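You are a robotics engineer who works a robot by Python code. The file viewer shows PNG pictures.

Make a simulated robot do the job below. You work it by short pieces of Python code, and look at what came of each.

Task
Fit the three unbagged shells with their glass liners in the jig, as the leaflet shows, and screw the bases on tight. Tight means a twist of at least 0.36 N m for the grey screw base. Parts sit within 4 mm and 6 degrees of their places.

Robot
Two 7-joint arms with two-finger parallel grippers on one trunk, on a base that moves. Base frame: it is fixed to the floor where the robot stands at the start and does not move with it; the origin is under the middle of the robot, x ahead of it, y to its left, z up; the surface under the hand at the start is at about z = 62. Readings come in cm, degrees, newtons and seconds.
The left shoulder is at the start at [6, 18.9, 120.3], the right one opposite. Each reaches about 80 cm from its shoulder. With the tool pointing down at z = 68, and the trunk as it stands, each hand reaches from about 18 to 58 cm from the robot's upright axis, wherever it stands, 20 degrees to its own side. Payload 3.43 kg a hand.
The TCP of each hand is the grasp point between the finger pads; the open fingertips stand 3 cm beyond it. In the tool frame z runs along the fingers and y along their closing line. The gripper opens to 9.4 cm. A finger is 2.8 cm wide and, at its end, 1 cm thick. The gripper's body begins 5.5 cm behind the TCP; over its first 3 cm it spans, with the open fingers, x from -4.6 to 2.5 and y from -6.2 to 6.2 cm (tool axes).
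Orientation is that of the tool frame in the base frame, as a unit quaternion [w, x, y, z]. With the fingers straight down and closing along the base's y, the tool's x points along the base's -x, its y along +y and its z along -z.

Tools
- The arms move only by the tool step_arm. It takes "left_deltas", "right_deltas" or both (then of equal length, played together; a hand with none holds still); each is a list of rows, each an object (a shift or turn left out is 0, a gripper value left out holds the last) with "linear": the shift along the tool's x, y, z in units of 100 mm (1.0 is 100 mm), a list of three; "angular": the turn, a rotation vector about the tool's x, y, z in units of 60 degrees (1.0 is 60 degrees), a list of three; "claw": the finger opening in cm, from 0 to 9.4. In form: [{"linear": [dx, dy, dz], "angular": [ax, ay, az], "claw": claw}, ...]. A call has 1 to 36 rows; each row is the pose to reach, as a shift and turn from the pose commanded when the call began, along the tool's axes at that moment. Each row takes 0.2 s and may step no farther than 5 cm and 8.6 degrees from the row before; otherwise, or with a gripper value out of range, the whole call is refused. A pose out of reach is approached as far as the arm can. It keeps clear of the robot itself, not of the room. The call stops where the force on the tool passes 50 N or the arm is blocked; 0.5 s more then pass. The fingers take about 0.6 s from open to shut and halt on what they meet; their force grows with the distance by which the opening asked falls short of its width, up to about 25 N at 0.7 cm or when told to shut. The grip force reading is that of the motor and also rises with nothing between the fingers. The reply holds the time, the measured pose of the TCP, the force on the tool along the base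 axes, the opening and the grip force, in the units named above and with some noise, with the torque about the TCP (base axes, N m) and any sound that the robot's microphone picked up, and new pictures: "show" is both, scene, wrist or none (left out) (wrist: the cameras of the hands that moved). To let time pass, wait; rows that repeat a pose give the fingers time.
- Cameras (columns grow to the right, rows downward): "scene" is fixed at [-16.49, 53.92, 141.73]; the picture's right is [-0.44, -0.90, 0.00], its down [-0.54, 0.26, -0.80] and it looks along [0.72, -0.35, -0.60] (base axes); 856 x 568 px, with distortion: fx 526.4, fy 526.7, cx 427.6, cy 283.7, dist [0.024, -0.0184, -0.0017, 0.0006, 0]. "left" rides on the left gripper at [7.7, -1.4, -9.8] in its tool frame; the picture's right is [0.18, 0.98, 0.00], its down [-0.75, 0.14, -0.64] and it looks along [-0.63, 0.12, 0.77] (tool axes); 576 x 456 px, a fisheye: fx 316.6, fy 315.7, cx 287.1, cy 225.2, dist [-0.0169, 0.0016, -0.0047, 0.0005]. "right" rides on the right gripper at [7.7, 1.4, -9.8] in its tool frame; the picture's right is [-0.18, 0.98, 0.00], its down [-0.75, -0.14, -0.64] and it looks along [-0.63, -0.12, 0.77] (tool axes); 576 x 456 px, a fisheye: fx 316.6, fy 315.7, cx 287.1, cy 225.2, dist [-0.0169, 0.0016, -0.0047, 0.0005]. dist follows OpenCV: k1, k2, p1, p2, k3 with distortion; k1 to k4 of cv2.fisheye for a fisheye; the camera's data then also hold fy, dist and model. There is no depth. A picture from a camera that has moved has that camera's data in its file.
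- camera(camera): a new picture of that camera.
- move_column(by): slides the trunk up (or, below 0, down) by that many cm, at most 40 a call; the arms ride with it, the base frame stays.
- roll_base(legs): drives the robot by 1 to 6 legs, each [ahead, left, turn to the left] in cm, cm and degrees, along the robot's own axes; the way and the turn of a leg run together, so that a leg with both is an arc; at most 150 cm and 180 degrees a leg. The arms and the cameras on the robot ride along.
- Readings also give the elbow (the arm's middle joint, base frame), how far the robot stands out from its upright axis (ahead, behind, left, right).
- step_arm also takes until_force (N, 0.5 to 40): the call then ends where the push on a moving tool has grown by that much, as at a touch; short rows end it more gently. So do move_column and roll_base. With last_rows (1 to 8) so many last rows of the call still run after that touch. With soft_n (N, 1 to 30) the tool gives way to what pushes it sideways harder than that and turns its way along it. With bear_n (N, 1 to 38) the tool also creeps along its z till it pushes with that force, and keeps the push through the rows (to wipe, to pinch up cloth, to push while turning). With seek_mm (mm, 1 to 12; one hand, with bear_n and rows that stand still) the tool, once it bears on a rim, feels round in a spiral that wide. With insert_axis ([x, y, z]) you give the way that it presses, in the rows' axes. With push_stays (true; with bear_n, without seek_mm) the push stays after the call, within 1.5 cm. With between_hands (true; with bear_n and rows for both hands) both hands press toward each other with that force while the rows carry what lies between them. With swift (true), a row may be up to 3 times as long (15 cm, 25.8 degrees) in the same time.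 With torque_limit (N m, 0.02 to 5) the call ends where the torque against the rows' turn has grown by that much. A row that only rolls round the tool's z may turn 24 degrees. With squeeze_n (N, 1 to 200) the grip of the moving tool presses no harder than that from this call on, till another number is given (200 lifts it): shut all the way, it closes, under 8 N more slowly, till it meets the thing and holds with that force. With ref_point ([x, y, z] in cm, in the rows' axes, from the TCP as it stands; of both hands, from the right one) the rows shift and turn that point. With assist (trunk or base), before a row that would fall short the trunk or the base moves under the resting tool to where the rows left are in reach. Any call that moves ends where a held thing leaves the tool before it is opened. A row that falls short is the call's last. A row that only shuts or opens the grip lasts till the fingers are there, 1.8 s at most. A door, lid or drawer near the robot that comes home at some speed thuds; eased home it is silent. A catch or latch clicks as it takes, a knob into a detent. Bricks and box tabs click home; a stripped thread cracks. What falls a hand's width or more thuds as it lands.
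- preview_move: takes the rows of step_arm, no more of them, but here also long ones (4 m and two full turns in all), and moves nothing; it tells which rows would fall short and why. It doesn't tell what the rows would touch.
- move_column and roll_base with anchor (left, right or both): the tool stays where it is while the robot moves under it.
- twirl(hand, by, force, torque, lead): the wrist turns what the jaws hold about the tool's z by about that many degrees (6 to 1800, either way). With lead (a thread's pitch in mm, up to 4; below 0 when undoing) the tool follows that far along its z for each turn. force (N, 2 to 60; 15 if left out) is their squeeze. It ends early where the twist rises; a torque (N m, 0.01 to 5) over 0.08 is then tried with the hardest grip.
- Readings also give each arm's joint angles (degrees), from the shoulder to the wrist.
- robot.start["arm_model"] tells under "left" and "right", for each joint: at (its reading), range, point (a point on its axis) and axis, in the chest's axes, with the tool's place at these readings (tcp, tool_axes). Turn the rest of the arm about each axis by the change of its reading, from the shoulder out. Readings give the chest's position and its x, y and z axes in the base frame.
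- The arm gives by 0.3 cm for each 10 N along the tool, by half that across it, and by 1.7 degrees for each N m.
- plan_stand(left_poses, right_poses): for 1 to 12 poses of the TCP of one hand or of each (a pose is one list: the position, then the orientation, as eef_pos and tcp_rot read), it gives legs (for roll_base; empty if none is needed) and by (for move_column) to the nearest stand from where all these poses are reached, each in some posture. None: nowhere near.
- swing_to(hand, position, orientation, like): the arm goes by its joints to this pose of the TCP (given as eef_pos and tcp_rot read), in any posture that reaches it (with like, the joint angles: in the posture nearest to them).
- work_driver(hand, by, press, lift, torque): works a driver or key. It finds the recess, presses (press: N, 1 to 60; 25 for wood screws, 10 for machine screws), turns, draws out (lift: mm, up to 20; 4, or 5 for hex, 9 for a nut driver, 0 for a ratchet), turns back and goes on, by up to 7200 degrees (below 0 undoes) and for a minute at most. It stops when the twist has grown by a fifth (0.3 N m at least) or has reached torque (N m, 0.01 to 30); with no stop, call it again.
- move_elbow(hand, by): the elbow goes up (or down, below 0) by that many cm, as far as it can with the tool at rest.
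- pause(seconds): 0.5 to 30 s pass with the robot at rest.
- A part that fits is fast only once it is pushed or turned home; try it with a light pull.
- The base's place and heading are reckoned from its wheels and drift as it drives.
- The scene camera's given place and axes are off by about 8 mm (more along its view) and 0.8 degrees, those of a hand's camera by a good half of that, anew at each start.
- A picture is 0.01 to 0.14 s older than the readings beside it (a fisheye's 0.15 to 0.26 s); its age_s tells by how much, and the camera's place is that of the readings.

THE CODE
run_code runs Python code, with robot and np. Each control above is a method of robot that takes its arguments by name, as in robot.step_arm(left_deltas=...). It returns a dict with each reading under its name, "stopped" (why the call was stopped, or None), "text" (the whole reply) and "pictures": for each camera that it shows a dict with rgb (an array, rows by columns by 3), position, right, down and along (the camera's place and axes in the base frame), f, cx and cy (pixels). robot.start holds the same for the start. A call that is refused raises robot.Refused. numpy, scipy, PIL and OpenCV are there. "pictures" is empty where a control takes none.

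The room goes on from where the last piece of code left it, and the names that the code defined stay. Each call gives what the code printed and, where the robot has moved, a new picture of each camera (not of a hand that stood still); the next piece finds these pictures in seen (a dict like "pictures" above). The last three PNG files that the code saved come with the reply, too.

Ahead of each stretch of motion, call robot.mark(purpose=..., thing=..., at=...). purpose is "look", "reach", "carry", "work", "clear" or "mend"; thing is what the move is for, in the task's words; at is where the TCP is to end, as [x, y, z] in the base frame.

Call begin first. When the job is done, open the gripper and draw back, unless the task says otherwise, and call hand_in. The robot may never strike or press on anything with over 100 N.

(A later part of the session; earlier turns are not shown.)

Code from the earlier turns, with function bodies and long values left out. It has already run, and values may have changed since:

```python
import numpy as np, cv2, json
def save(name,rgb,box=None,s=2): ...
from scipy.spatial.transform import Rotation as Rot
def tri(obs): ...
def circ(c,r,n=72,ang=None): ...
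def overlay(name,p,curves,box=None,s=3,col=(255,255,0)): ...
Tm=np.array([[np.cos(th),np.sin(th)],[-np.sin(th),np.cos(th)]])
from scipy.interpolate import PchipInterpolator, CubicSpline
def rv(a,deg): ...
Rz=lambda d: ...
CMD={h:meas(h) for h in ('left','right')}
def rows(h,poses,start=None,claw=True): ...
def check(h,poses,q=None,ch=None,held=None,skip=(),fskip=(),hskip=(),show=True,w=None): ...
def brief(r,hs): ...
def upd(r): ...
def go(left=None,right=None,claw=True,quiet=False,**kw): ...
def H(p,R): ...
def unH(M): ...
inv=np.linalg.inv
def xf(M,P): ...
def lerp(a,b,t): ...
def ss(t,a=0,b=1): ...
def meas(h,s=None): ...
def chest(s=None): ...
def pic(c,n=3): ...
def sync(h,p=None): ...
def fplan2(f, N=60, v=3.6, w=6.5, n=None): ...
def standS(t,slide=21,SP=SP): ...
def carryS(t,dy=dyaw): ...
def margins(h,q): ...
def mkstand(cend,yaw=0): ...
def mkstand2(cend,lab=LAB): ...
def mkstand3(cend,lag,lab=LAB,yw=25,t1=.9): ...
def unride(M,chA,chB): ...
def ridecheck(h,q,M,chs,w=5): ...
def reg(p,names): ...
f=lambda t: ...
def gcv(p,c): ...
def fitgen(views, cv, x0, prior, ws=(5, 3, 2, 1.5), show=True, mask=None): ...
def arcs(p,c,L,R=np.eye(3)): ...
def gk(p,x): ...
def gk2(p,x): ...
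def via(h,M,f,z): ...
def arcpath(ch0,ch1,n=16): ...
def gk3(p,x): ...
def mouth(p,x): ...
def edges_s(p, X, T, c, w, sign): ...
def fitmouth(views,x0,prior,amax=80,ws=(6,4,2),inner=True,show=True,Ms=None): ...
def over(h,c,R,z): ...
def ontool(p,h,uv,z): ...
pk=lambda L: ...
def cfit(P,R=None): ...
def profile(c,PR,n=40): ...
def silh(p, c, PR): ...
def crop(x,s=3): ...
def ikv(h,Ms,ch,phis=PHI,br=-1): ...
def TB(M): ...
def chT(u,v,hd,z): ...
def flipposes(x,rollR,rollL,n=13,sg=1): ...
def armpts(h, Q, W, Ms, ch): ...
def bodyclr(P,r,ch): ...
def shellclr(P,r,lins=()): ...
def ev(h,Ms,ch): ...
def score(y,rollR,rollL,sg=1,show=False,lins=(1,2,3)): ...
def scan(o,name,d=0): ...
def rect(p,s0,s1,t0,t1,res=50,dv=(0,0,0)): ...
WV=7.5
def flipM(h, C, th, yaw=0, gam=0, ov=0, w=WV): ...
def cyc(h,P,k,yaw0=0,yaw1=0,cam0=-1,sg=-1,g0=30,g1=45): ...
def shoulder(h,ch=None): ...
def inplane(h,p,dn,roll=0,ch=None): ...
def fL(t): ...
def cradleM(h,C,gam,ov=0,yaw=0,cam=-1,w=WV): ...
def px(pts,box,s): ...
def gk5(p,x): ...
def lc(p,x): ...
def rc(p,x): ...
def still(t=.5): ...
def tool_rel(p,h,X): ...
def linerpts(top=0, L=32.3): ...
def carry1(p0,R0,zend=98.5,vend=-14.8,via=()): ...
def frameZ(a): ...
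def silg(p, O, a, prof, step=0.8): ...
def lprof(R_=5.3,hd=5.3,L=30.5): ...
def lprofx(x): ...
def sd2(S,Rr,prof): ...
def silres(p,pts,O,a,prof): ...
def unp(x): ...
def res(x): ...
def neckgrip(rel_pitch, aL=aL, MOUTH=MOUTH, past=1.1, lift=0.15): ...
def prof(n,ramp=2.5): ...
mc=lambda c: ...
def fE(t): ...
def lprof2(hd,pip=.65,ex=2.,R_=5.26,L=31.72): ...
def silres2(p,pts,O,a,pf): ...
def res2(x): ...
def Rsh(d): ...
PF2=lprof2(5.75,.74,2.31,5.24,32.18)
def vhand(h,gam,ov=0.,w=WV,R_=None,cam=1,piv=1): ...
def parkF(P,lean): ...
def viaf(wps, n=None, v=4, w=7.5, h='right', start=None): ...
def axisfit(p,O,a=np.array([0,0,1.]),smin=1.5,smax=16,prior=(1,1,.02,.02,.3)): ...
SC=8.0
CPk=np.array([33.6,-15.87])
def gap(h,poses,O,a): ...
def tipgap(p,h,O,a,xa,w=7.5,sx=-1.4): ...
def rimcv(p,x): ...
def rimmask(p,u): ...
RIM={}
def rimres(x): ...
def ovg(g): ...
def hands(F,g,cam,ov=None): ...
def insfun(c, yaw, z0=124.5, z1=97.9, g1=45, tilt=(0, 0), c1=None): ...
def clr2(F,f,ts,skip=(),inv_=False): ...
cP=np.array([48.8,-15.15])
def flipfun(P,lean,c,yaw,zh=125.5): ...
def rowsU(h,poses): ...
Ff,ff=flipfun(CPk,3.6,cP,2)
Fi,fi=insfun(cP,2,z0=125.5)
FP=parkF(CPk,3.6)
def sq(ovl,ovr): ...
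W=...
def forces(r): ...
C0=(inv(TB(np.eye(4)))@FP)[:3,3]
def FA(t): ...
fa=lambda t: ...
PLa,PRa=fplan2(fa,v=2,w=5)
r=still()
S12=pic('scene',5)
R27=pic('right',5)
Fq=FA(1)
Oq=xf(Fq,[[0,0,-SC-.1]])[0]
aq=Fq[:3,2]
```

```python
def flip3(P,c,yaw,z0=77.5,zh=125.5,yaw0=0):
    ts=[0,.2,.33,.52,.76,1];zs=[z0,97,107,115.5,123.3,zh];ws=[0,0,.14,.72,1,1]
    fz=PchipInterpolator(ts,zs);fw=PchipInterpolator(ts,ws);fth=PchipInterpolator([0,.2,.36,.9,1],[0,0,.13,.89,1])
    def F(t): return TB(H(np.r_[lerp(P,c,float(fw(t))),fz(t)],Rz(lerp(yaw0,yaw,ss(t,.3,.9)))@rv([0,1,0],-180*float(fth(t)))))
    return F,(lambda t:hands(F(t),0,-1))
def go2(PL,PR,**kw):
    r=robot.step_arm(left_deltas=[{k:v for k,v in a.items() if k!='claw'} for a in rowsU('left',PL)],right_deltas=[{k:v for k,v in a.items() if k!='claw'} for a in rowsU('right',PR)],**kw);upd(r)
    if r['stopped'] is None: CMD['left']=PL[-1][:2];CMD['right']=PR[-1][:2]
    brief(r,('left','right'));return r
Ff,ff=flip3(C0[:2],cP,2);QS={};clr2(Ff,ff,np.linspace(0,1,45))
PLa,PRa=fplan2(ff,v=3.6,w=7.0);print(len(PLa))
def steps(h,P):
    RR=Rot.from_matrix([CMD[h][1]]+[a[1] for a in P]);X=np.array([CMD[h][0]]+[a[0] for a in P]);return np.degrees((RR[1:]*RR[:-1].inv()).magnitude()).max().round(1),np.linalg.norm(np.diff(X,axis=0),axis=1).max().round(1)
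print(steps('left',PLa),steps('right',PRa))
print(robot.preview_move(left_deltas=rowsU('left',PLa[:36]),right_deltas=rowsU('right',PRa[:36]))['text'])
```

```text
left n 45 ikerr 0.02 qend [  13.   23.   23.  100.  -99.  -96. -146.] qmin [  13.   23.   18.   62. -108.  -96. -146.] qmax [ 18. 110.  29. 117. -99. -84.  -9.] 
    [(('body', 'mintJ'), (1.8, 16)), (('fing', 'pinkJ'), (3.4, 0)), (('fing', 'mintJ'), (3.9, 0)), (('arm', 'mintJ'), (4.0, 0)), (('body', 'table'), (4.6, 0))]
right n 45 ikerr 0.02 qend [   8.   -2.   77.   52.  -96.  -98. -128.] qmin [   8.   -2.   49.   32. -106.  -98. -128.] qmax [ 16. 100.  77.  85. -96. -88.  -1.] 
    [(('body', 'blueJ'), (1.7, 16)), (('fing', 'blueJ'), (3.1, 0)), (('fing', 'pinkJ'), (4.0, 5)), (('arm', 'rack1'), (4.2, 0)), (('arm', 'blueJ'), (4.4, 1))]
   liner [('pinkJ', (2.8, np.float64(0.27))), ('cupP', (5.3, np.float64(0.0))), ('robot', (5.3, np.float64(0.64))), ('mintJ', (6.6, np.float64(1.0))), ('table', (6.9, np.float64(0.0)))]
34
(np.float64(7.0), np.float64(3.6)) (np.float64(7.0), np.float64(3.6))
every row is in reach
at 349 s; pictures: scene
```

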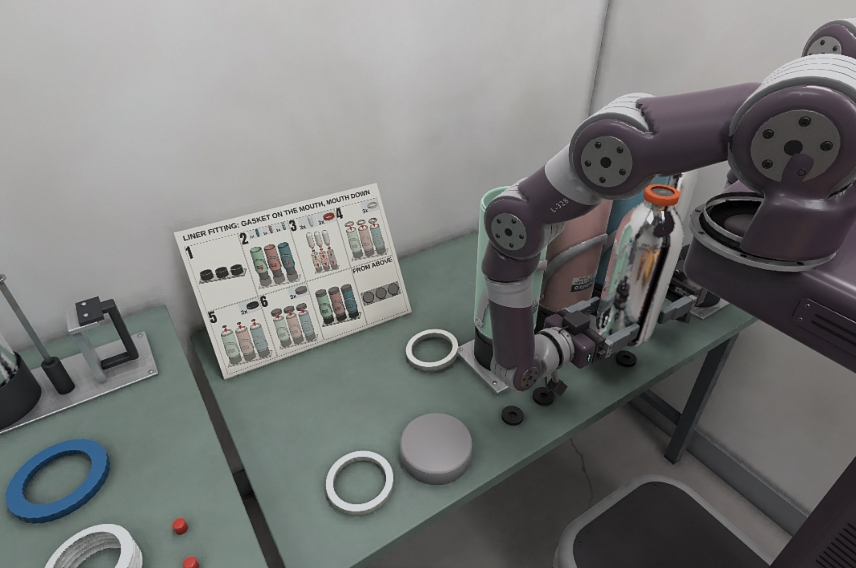

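```python
def flip3(P,c,yaw,z0=77.5,zh=125.5,yaw0=0):
    ts=[0,.2,.33,.52,.76,1];zs=[z0,99,109,116.5,123.5,zh];ws=[0,0,.13,.72,1,1]
    fz=PchipInterpolator(ts,zs);fw=PchipInterpolator(ts,ws);fth=PchipInterpolator([0,.2,.36,.9,1],[0,0,.12,.89,1])
    def F(t): return TB(H(np.r_[lerp(P,c,float(fw(t))),fz(t)],Rz(lerp(yaw0,yaw,ss(t,.3,.9)))@rv([0,1,0],-180*float(fth(t)))))
    return F,(lambda t:hands(F(t),0,-1))
Ff,ff=flip3(C0[:2],cP,2);QS={};clr2(Ff,ff,np.linspace(0,1,45))
PLa,PRa=fplan2(ff,v=3.4,w=7.0,n=36);print(steps('left',PLa),steps('right',PRa))
txt=robot.preview_move(left_deltas=rowsU('left',PLa),right_deltas=rowsU('right',PRa))['text'];print(txt)
if txt.startswith('every'):
    r=go2(PLa,PRa);r=still();forces(r);print(r['chest position'])
    S13=pic('scene',5);L12_=pic('left',5);R28=pic('right',5);Fq=Ff(1);Oq=xf(Fq,[[0,0,-SC-.1]])[0];aq=Fq[:3,2]
    overlay('a.png',S13,[silg(S13,Oq,aq,PF2,.4)[0],circ(Oq+aq*32.4,2.58,36),circ(np.r_[RIM['pink'],98.2],5.68,60)],box=(510,0,690,230),s=5)
```

```text
left n 45 ikerr 0.02 qend [  13.   23.   22.  100.  -99.  -96. -146.] qmin [  13.   23.   18.   62. -108.  -96. -146.] qmax [ 18. 110.  29. 120. -99. -84.  -9.] 
    [(('body', 'mintJ'), (1.9, 0)), (('fing', 'pinkJ'), (3.4, 0)), (('fing', 'mintJ'), (3.9, 0)), (('arm', 'mintJ'), (4.0, 0)), (('body', 'table'), (4.6, 0))]
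right n 45 ikerr 0.02 qend [   8.   -2.   77.   52.  -96.  -98. -128.] qmin [   8.   -2.   49.   32. -106.  -98. -128.] qmax [ 16. 100.  77.  89. -96. -88.  -1.] 
    [(('body', 'blueJ'), (1.9, 5)), (('fing', 'blueJ'), (3.1, 0)), (('fing', 'pinkJ'), (4.0, 4)), (('arm', 'rack1'), (4.2, 0)), (('arm', 'blueJ'), (4.4, 1))]
   liner [('pinkJ', (2.9, np.float64(0.0))), ('cupP', (5.3, np.float64(0.0))), ('robot', (5.7, np.float64(0.64))), ('mintJ', (6.6, np.float64(1.0))), ('table', (6.9, np.float64(0.0)))]
(np.float64(6.8), np.float64(3.3)) (np.float64(6.8), np.float64(3.3))
every row is in reach
t 356.8 stopped: None
  left [49.71, -4.32, 125.43] F [-3.7, 22.9, -4.3] T [0.15, 0.04, -0.04] w 7.93 g 16.2 q [14.0, 21.2, 28.2, 96.6, -100.4, -96.2, -146.6]
  right [51.36, -16.59, 125.51] F [2.8, -22.7, 0.7] T [0.2, 0.01, 0.06] w 8.02 g 16.3 q [9.4, -1.6, 80.1, 49.7, -96.7, -99.0, -128.8]
  | left joints allow a turn about the tool's z of: [30.0, -320.0]
  | right joints allow a turn about the tool's z of: [310.0, -50.0]
left F uvz [-0.3 23.5 -4.9] T [ 0.14  0.06 -0.05] w 7.93 g 16.4 dev [ 0.03  0.47 -0.06]
right F uvz [  0.1 -23.4   0.4] T [ 0.2  -0.05  0.04] w 8.02 g 15.5 dev [ 0.11 -1.    0.01]
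[6.92, -15.95, 123.77]
at 357 s; pictures: scene, right, left, a.png
```

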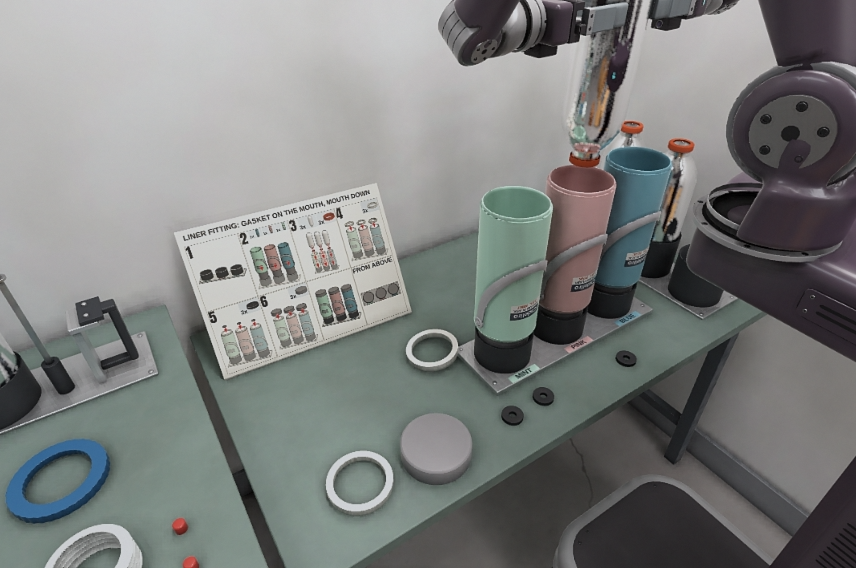

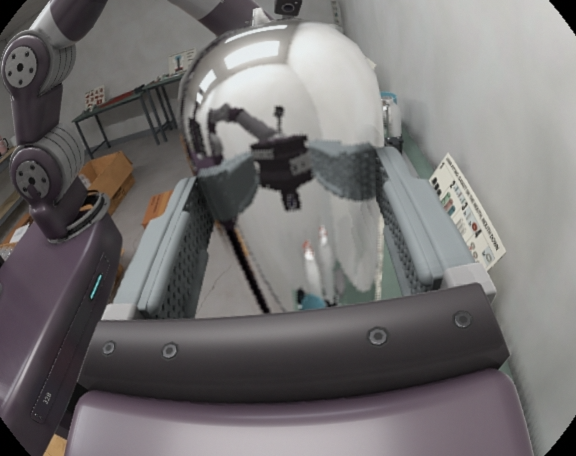

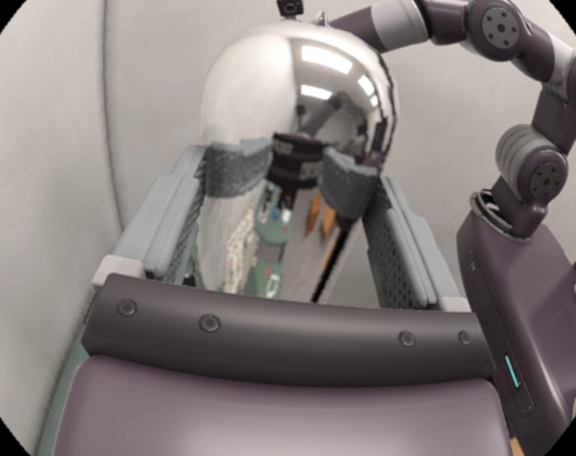

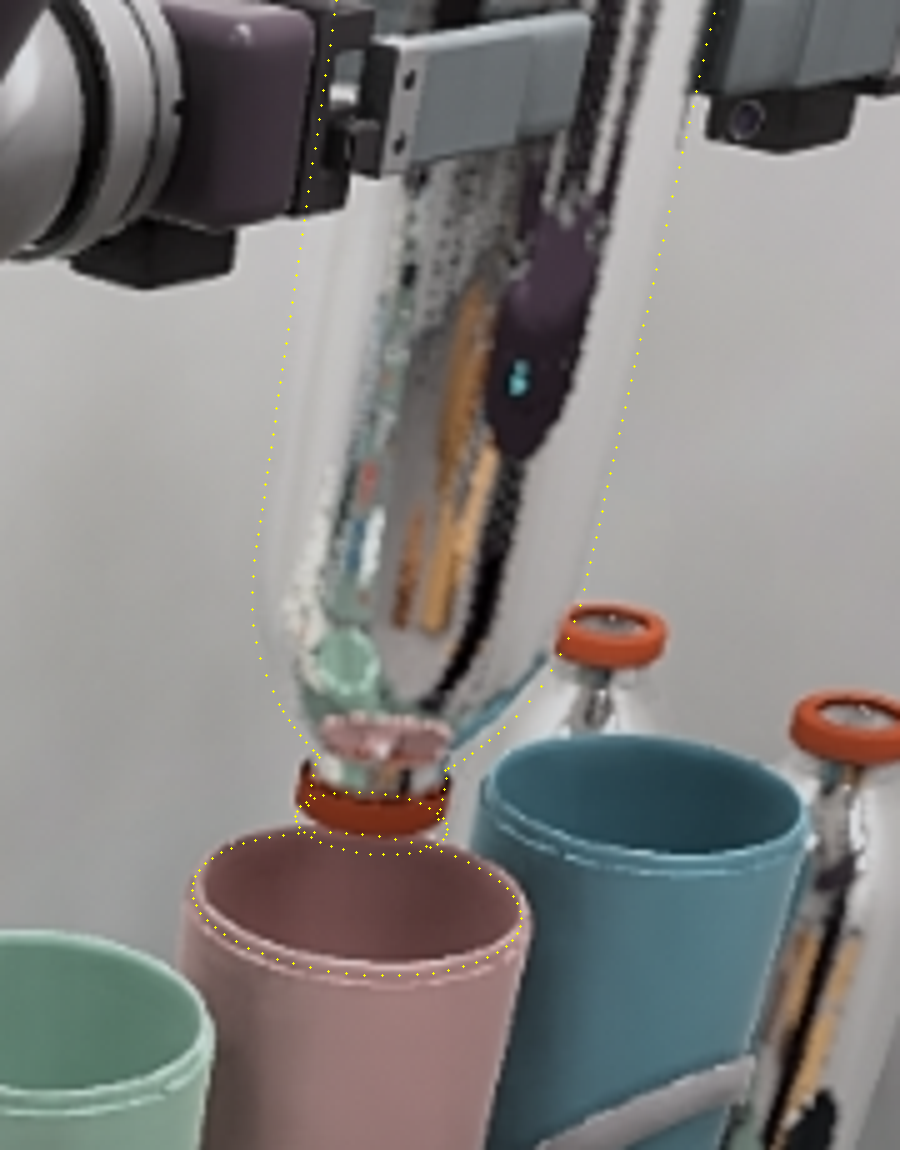

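```python
def insF(c,z,yaw): return TB(H(np.r_[c,z],Rz(yaw)))
def gam(z): return 45*float(np.clip((111-z)/(111-99.3),0,1))
def insrows(c0,c1,z0,z1,yaw,v=1.7,w=5,gf=gam):
    def f(t):
        z=z0+(z1-z0)*t;return hands(insF(lerp(c0,c1,ss(t,0,.35)),z,yaw),gf(z),1)
    return fplan2(f,v=v,w=w)
cP2=cP+[-.03,.2];PLa,PRa=insrows(cP,cP2,125.5,110,2);print(len(PLa),steps('left',PLa),steps('right',PRa))
r=go2(PLa,PRa);r=still();forces(r)
S14=pic('scene',5);save('a.png',S14['rgb'],(500,40,700,260),5)
```

```text
12 (np.float64(2.4), np.float64(1.6)) (np.float64(2.4), np.float64(1.6))
t 360.2 stopped: None
  left [49.57, -3.96, 110.39] F [-3.9, 22.2, -2.8] T [-0.04, -0.06, -0.11] w 7.89 g 15.3 q [14.4, 39.9, 36.1, 85.8, -103.1, -90.3, -162.3]
  right [51.2, -16.44, 110.08] F [2.8, -21.1, -1.0] T [0.3, 0.08, 0.07] w 7.98 g 15.4 q [9.1, 22.1, 82.6, 39.0, -100.8, -94.0, -144.6]
  | left joints allow a turn about the tool's z of: [10.0, -340.0]
  | right joints allow a turn about the tool's z of: [330.0, -30.0]
left F uvz [-1.2 22.2 -3.2] T [-0.15 -0.03 -0.14] w 7.89 g 15.5 dev [-0.01  0.55  0.17]
right F uvz [  1.  -22.1  -1.4] T [0.28 0.01 0.05] w 7.98 g 15.3 dev [ 0.   -0.95 -0.13]
at 361 s; pictures: scene, right, left, a.png
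```

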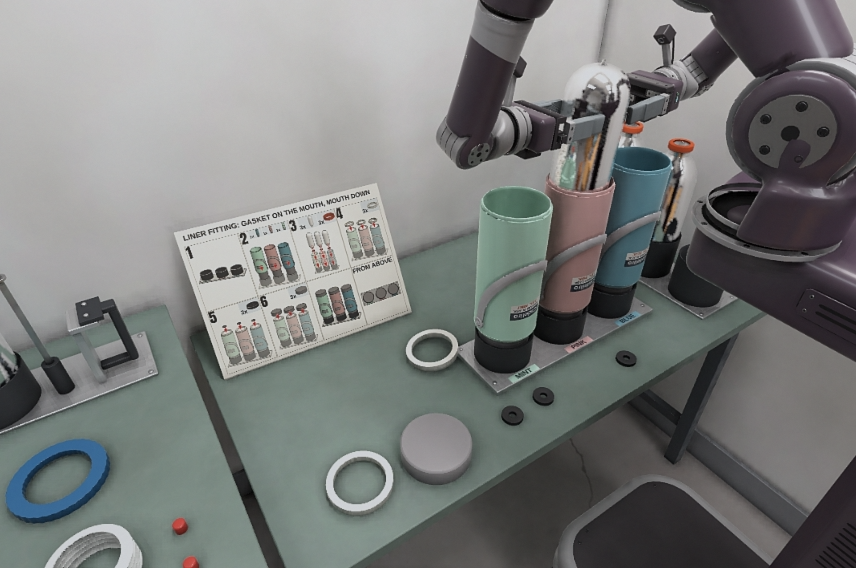

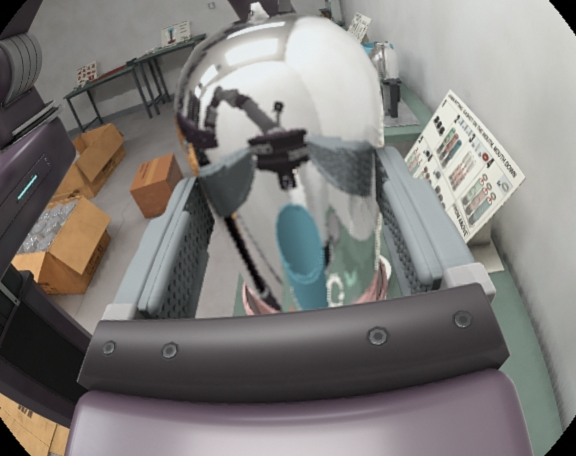

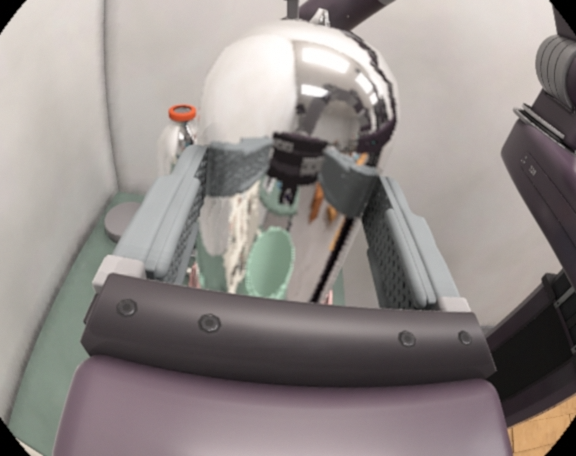

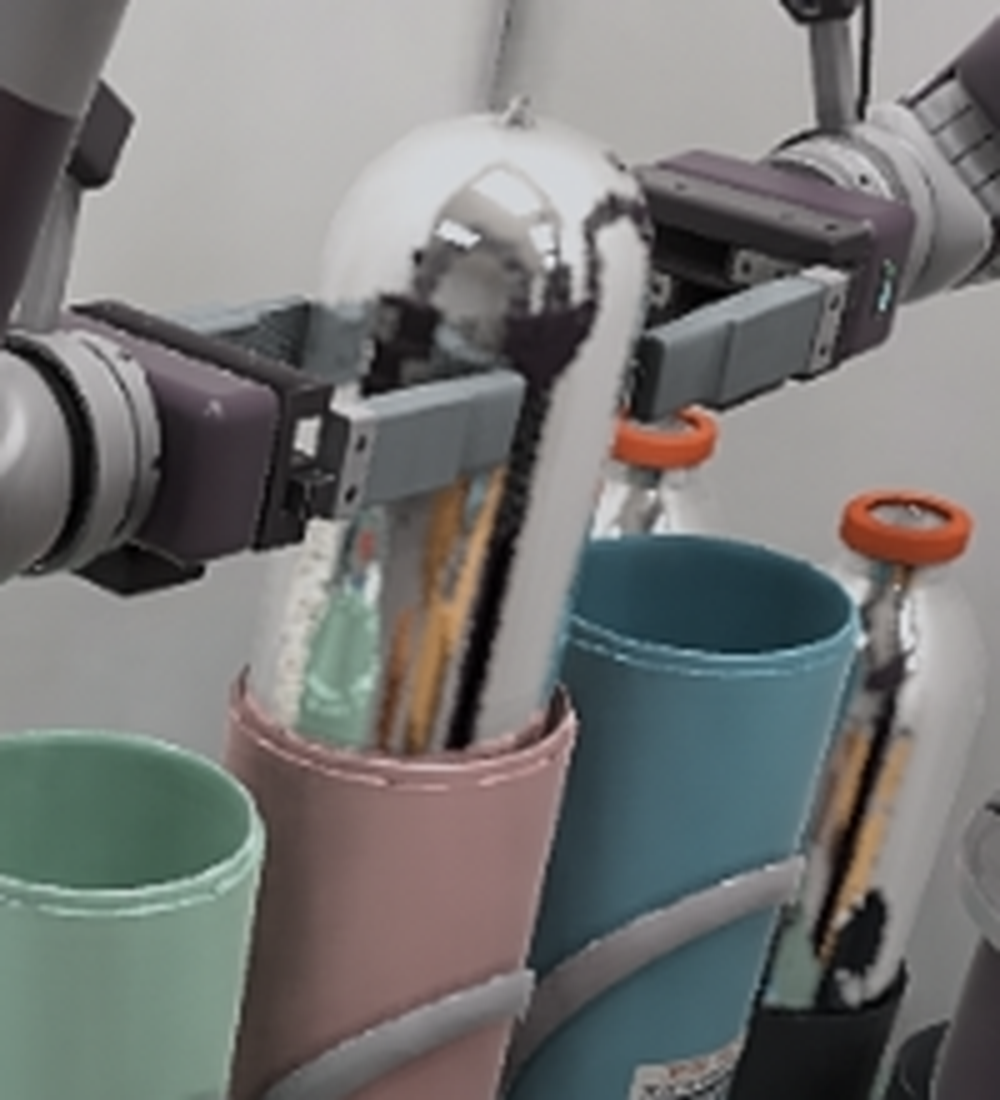

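```python
PLa,PRa=insrows(cP2,cP2,110,98.6,2,v=1.4,w=4.5);print(len(PLa),steps('left',PLa),steps('right',PRa))
print(robot.preview_move(left_deltas=rowsU('left',PLa),right_deltas=rowsU('right',PRa))['text'])
check('left',PLa,fskip=('pinkJ',),w=7.9);check('right',PRa,fskip=('pinkJ',),w=7.9)
m,Q,W=ikv('left',[H(*a[:2]) for a in PLa],chest(),np.array([150,160,170,180.]));print(Q[::3,:,6].round(0))
```

```text
12 (np.float64(4.3), np.float64(0.9)) (np.float64(4.3), np.float64(0.9))
every row is in reach
left n 12 ikerr 0.01 qend [   5.   33.   36.   91. -112.  -49. -153.] qmin [   5.   32.   36.   86. -112.  -89. -162.] qmax [  13.   40.   36.   91. -102.  -49. -152.] 
    [(('fing', 'mintJ'), (3.1, 11)), (('body', 'mintJ'), (3.6, 11)), (('arm', 'mintJ'), (7.7, 11)), (('body', 'pinkJ'), (7.7, 11)), (('arm', 'pinkJ'), (11.0, 11))]
right n 12 ikerr 0.02 qend [  -1.   12.   84.   45. -123.  -58. -131.] qmin [  -1.   11.   83.   39. -123.  -92. -144.] qmax [   8.   21.   84.   45. -101.  -58. -131.] 
    [(('body', 'blueJ'), (3.6, 11)), (('fing', 'blueJ'), (3.6, 11)), (('body', 'pinkJ'), (7.1, 11)), (('arm', 'blueJ'), (7.7, 11)), (('arm', 'pinkJ'), (10.4, 11))]
[[-151. -161. -170. -180.]
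 [-150. -160. -170. -180.]
 [-148. -158. -169. -180.]
 [-143. -154. -167. -180.]]
at 361 s; pictures: scene
```

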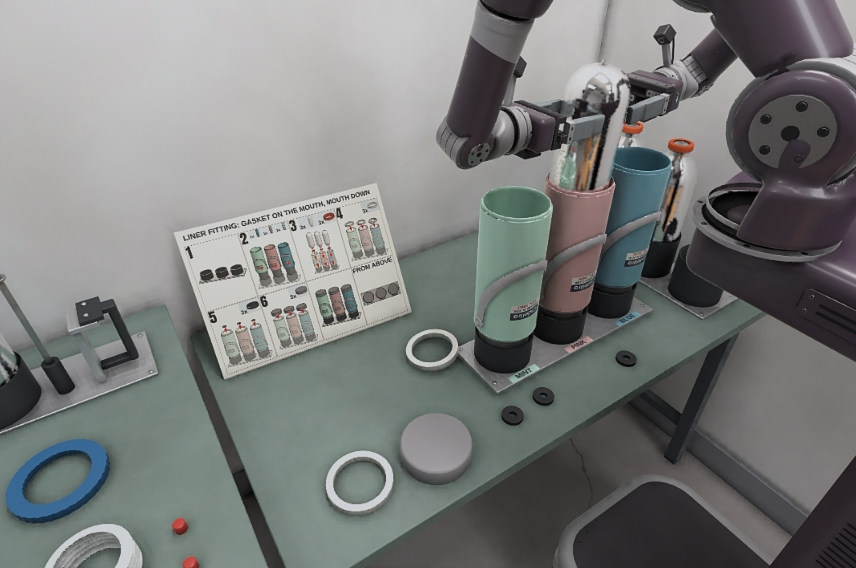

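```python
r=go2(PLa,PRa);r=still();forces(r)
S15=pic('scene',5);L13_=pic('left',5);R29=pic('right',5);save('a.png',S15['rgb'],(520,90,680,230),7)
for h in ('left','right'):
    M=H(*meas(h));X=xf(M,[[1.4,3.97,3],[-1.4,3.97,3],[1.4,-3.97,3]]);print(h,X.round(2))
```

```text
t 363.5 stopped: None
  left [49.59, -3.85, 101.51] F [-1.8, 20.3, -2.7] T [0.33, 0.01, 0.2] w 7.82 g 13.9 q [5.3, 31.1, 36.3, 91.6, -112.5, -48.7, -151.8]
  right [51.24, -16.22, 101.13] F [1.4, -20.8, -0.8] T [-0.32, -0.01, -0.07] w 7.95 g 14.7 q [0.2, 11.5, 83.3, 45.8, -123.8, -57.6, -131.6]
  | left joints allow a turn about the tool's z of: [20.0, -330.0]
  | right joints allow a turn about the tool's z of: [320.0, -40.0]
left F uvz [ 0.  20.5 -2.6] T [0.32 0.02 0.19] w 7.82 g 13.5 dev [0.05 0.47 0.38]
right F uvz [ -0.4 -21.4  -1.7] T [-0.32  0.08 -0.11] w 7.95 g 14.8 dev [ 0.08 -0.53 -0.  ]
left [[ 45.85  -6.84 100.32]
 [ 45.54  -4.85  98.38]
 [ 53.69  -5.64 100.32]]
right [[ 54.62 -11.89  99.97]
 [ 54.91 -13.87  98.01]
 [ 46.76 -13.03  99.96]]
at 364 s; pictures: scene, right, left, a.png
```

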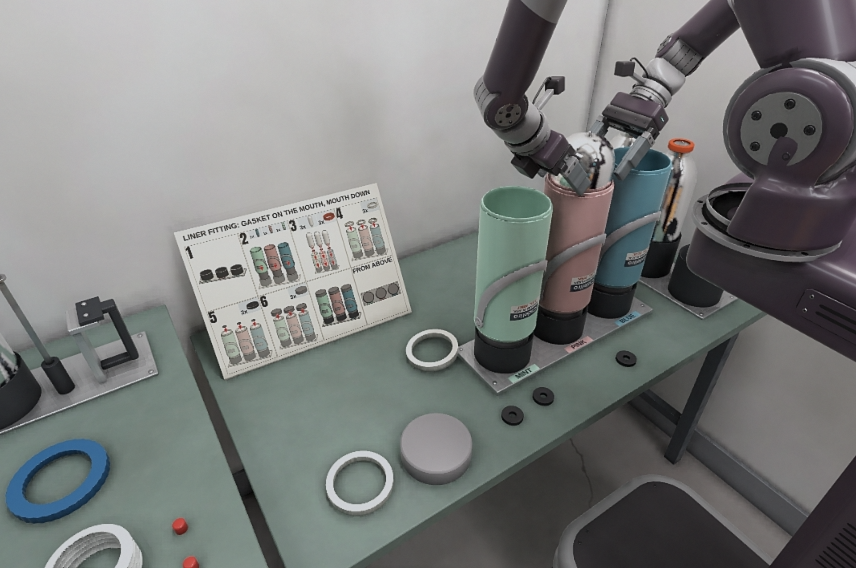

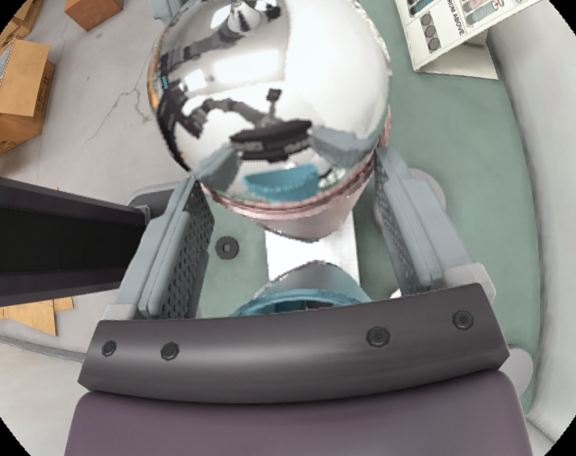

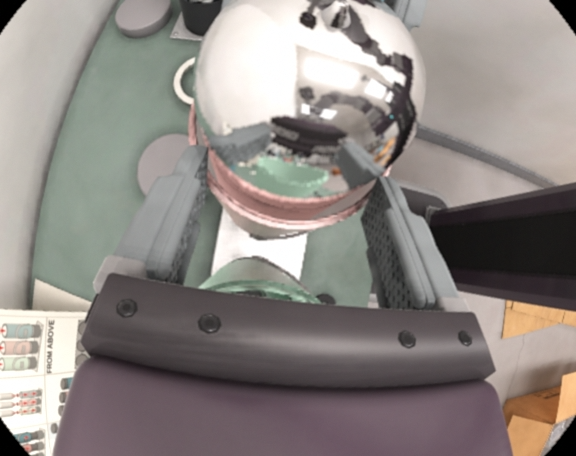

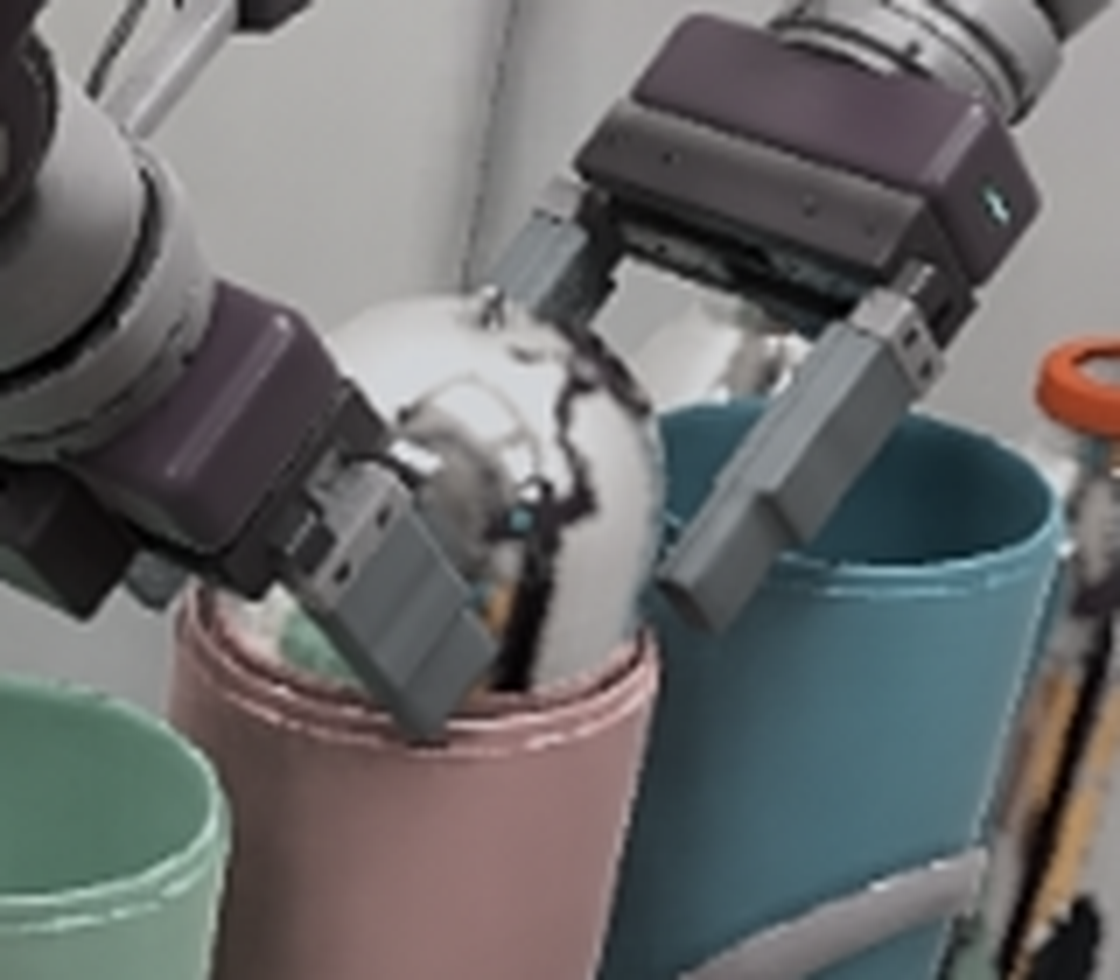

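```python
def relrows(c,z0,z1,yaw):
    W=[hands(insF(c,z,yaw),45,1,ov) for z,ov in [(lerp(z0,z1,.4),ovg(45)),(lerp(z0,z1,.85),.9),(z1,.7),(z1,.52)]+[(z1,o) for o in np.linspace(.45,.03,14)]+[(z1,-.1),(z1,-.3)]]
    return [w[0] for w in W],[w[1] for w in W]
PLa,PRa=relrows(cP2,98.6,97.8,2);print(steps('left',PLa))
r=go2(PLa,PRa);print(r.get('heard'));r=still();forces(r)
S16=pic('scene',5);L14_=pic('left',5);R30=pic('right',5);save('a.png',S16['rgb'],(520,90,680,230),7)
```

```text
(np.float64(0.0), np.float64(0.4))
t 367.4 stopped: stopped in row 16 (right hand): the held thing left the tool; the commanded pose is now the measured one
  left [49.46, -3.47, 100.57] F [-0.2, -0.7, -0.4] T [0.02, 0.01, 0.0] w 7.46 g 0.0 q [5.9, 32.9, 36.7, 90.2, -112.5, -49.2, -153.1]
  right [51.29, -16.67, 100.43] F [0.0, -0.5, 0.5] T [0.03, 0.0, -0.02] w 7.54 g 0.0 q [0.8, 13.5, 83.1, 44.8, -123.5, -58.0, -132.9]
  | left joints allow a turn about the tool's z of: [20.0, -330.0]
  | right joints allow a turn about the tool's z of: [320.0, -40.0]
  | stopped in row 16 (right hand): the held thing left the tool; the commanded pose is now the measured one
None
left F uvz [ 0.1  0.  -0.2] T [-0.02 -0.02 -0.01] w 7.46 g 0.0 dev [-0.08  0.86 -0.56]
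right F uvz [ 0.3 -0.3 -0.3] T [0.03 0.02 0.  ] w 7.54 g 0.0 dev [ 0.07 -1.   -0.7 ]
at 368 s; pictures: scene, right, left, a.png
```

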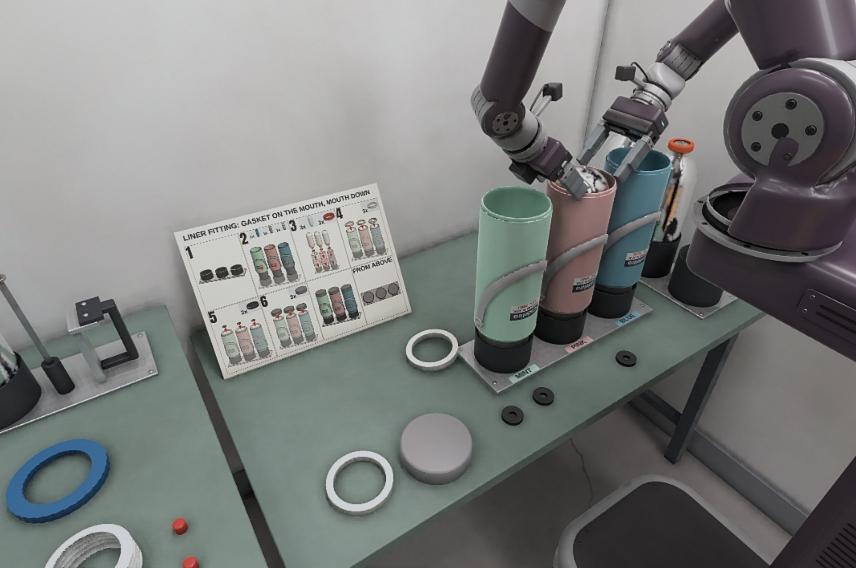

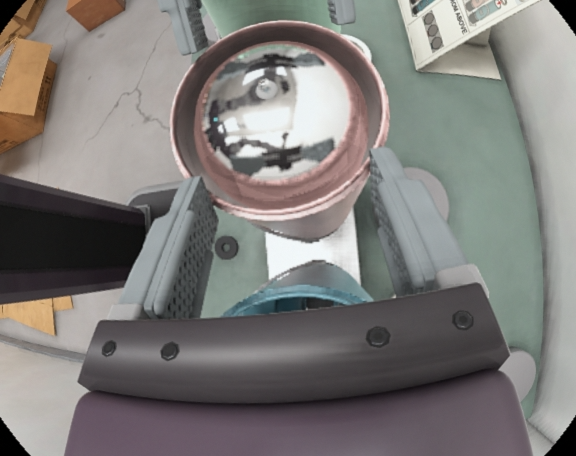

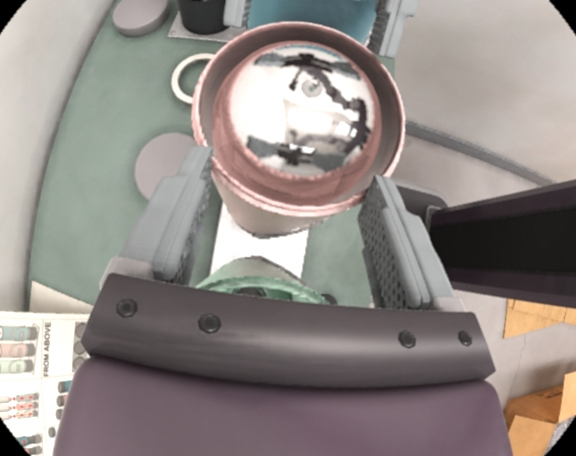

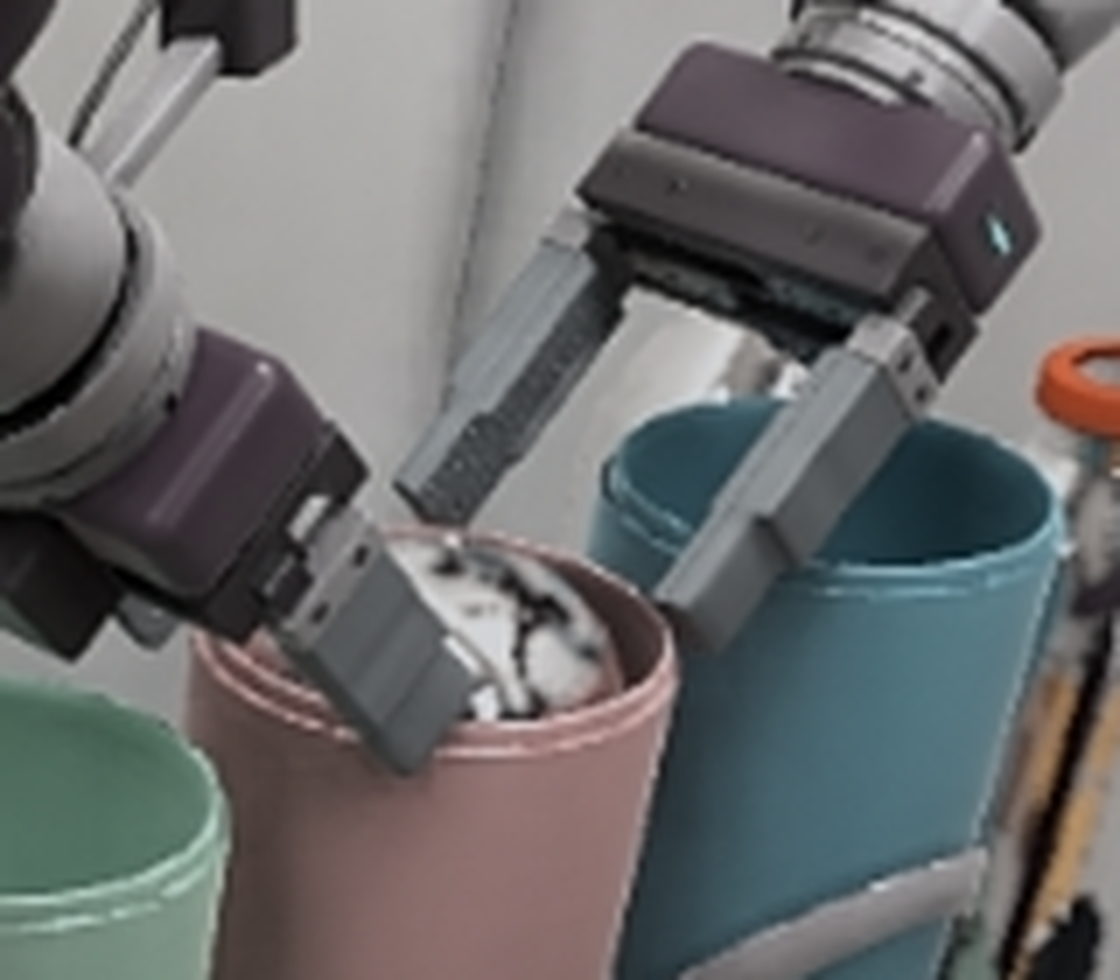

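```python
import inspect
S17=pic('scene');L15=pic('left');R31=pic('right')
save('a.png',S17['rgb'],None,2);save('b.png',L15['rgb'],None,2);save('c.png',R31['rgb'],None,2)
import os;print([f for f in os.listdir('.') if f.endswith('.png')])
```

```text
['r.png', 't.png', 'a.png', 'c.png', 's.png', 'd.png', 'l.png', 'b.png']
at 368 s; pictures: a.png, b.png, c.png
```

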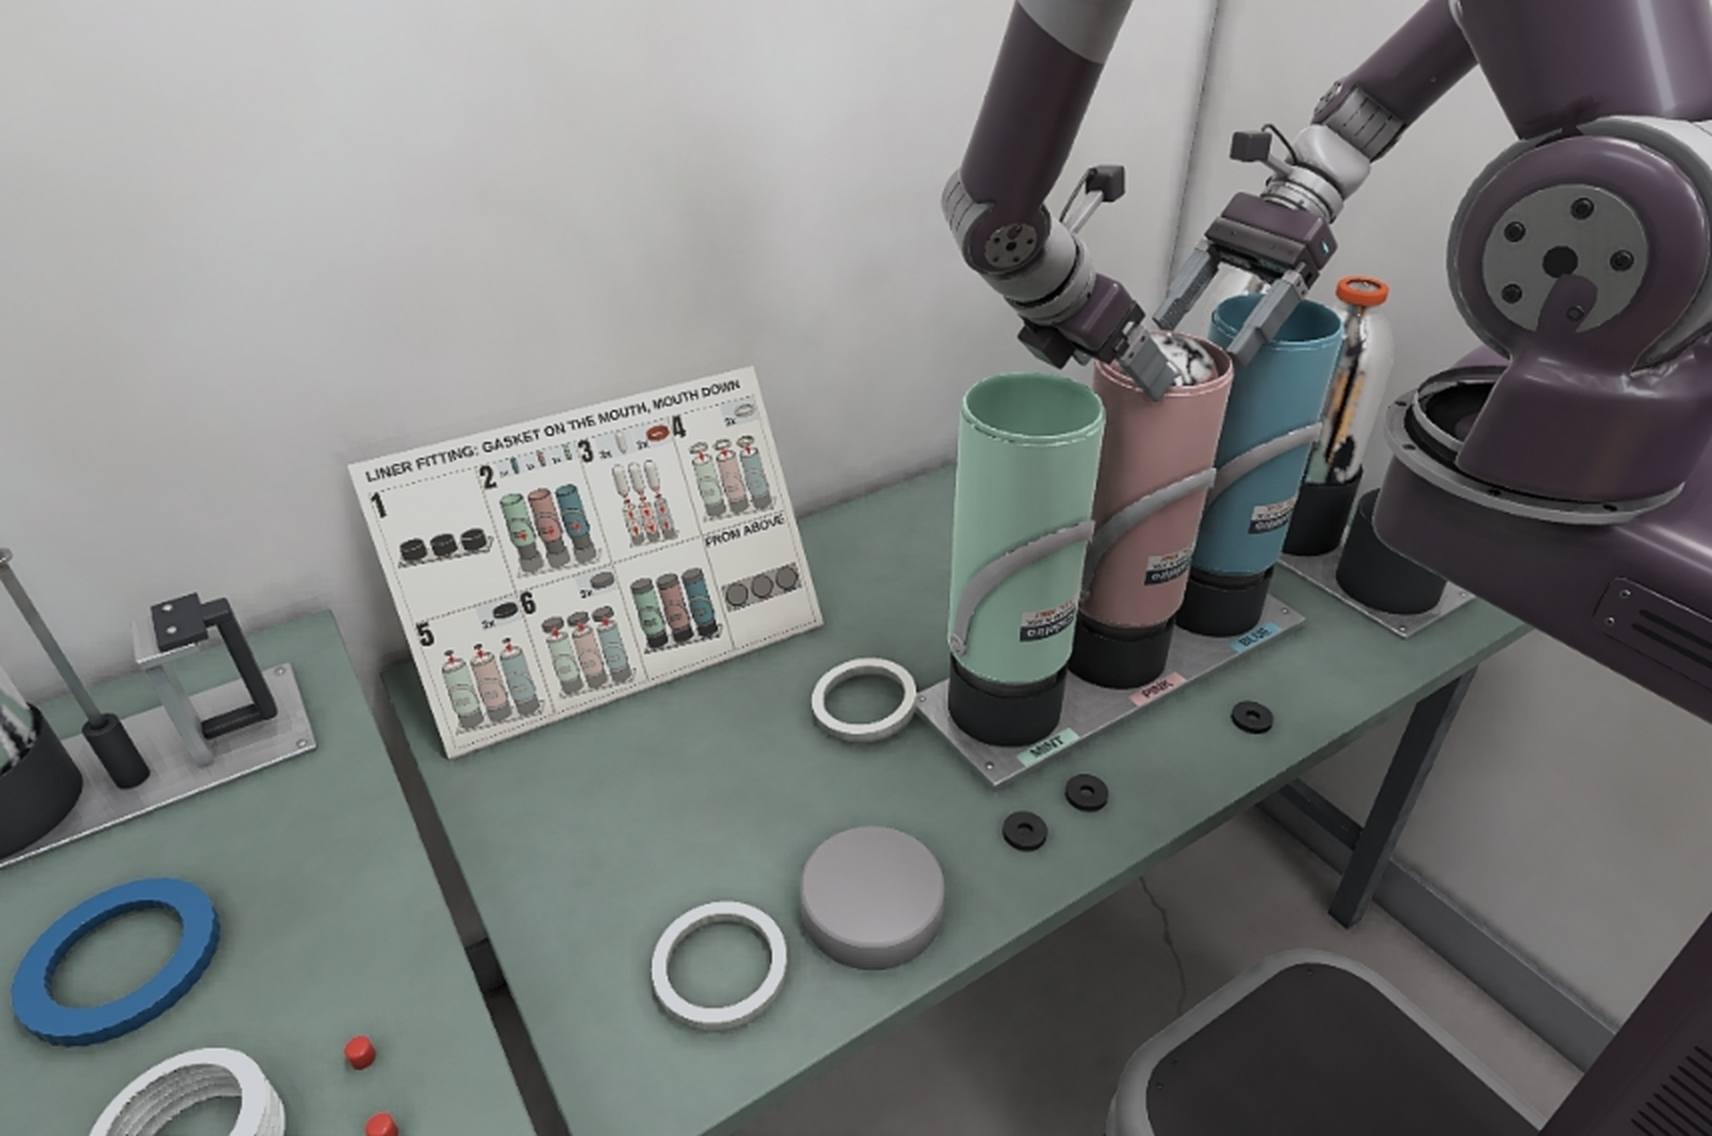

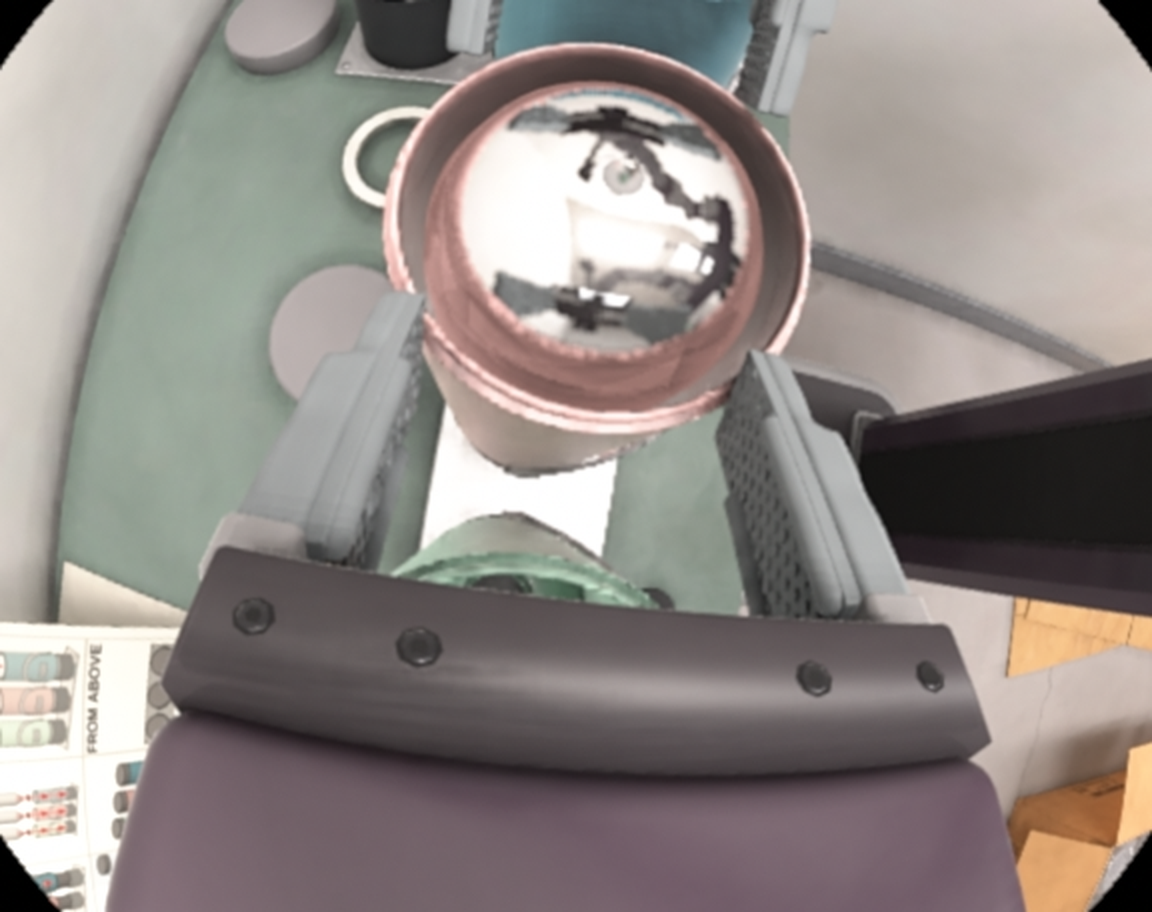

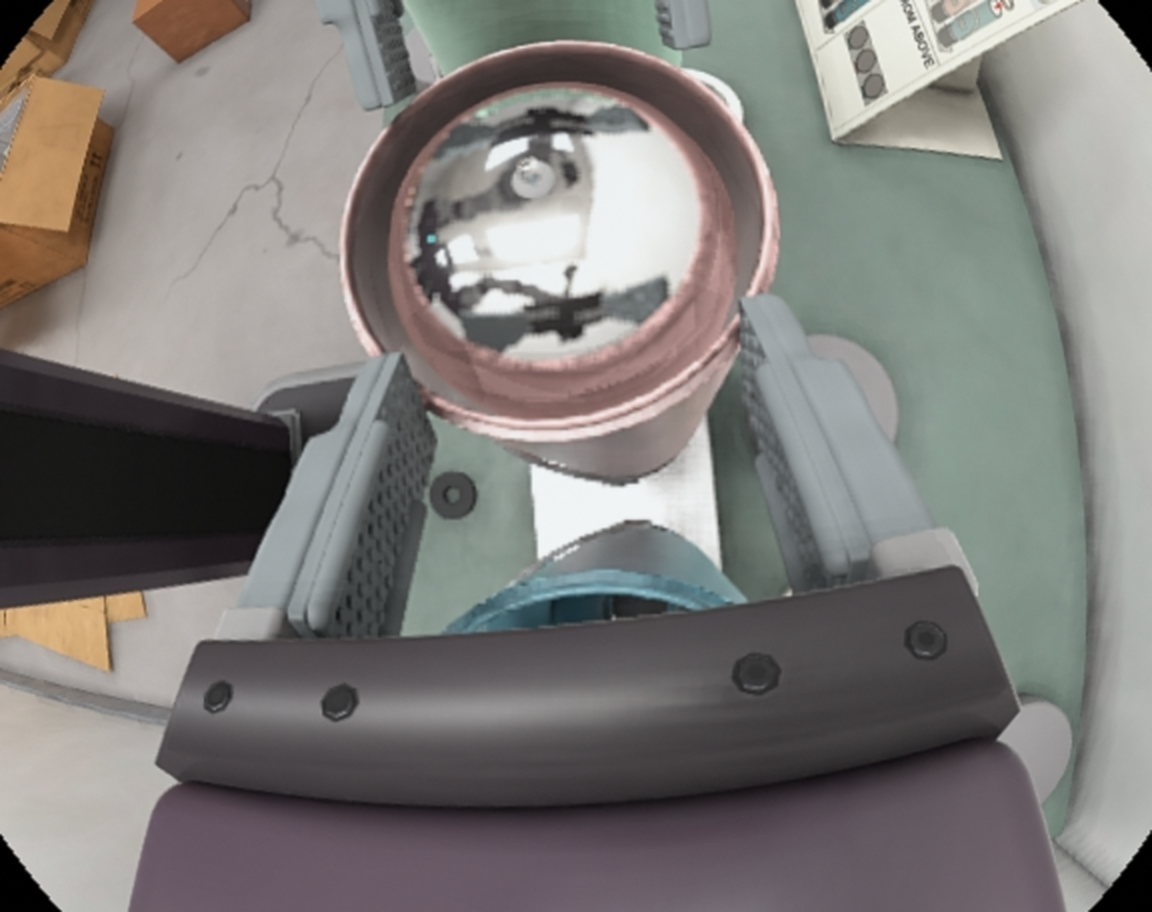

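```python
save('b.png',L15['rgb'],(250,40,380,140),8);save('c.png',R31['rgb'],(200,40,330,140),8)
X,e=tri([(L15,px([623,175],(0,0),2)),(R31,px([532,177],(0,0),2))]);print(X,e,Tm@X[:2])
```

```text
[49.96518468 -9.62409534 99.88596356] [array([-2. , -0.3]), array([-2.1,  0.3])] [ 48.55452273 -15.21844975]
at 368 s; pictures: b.png, c.png
```

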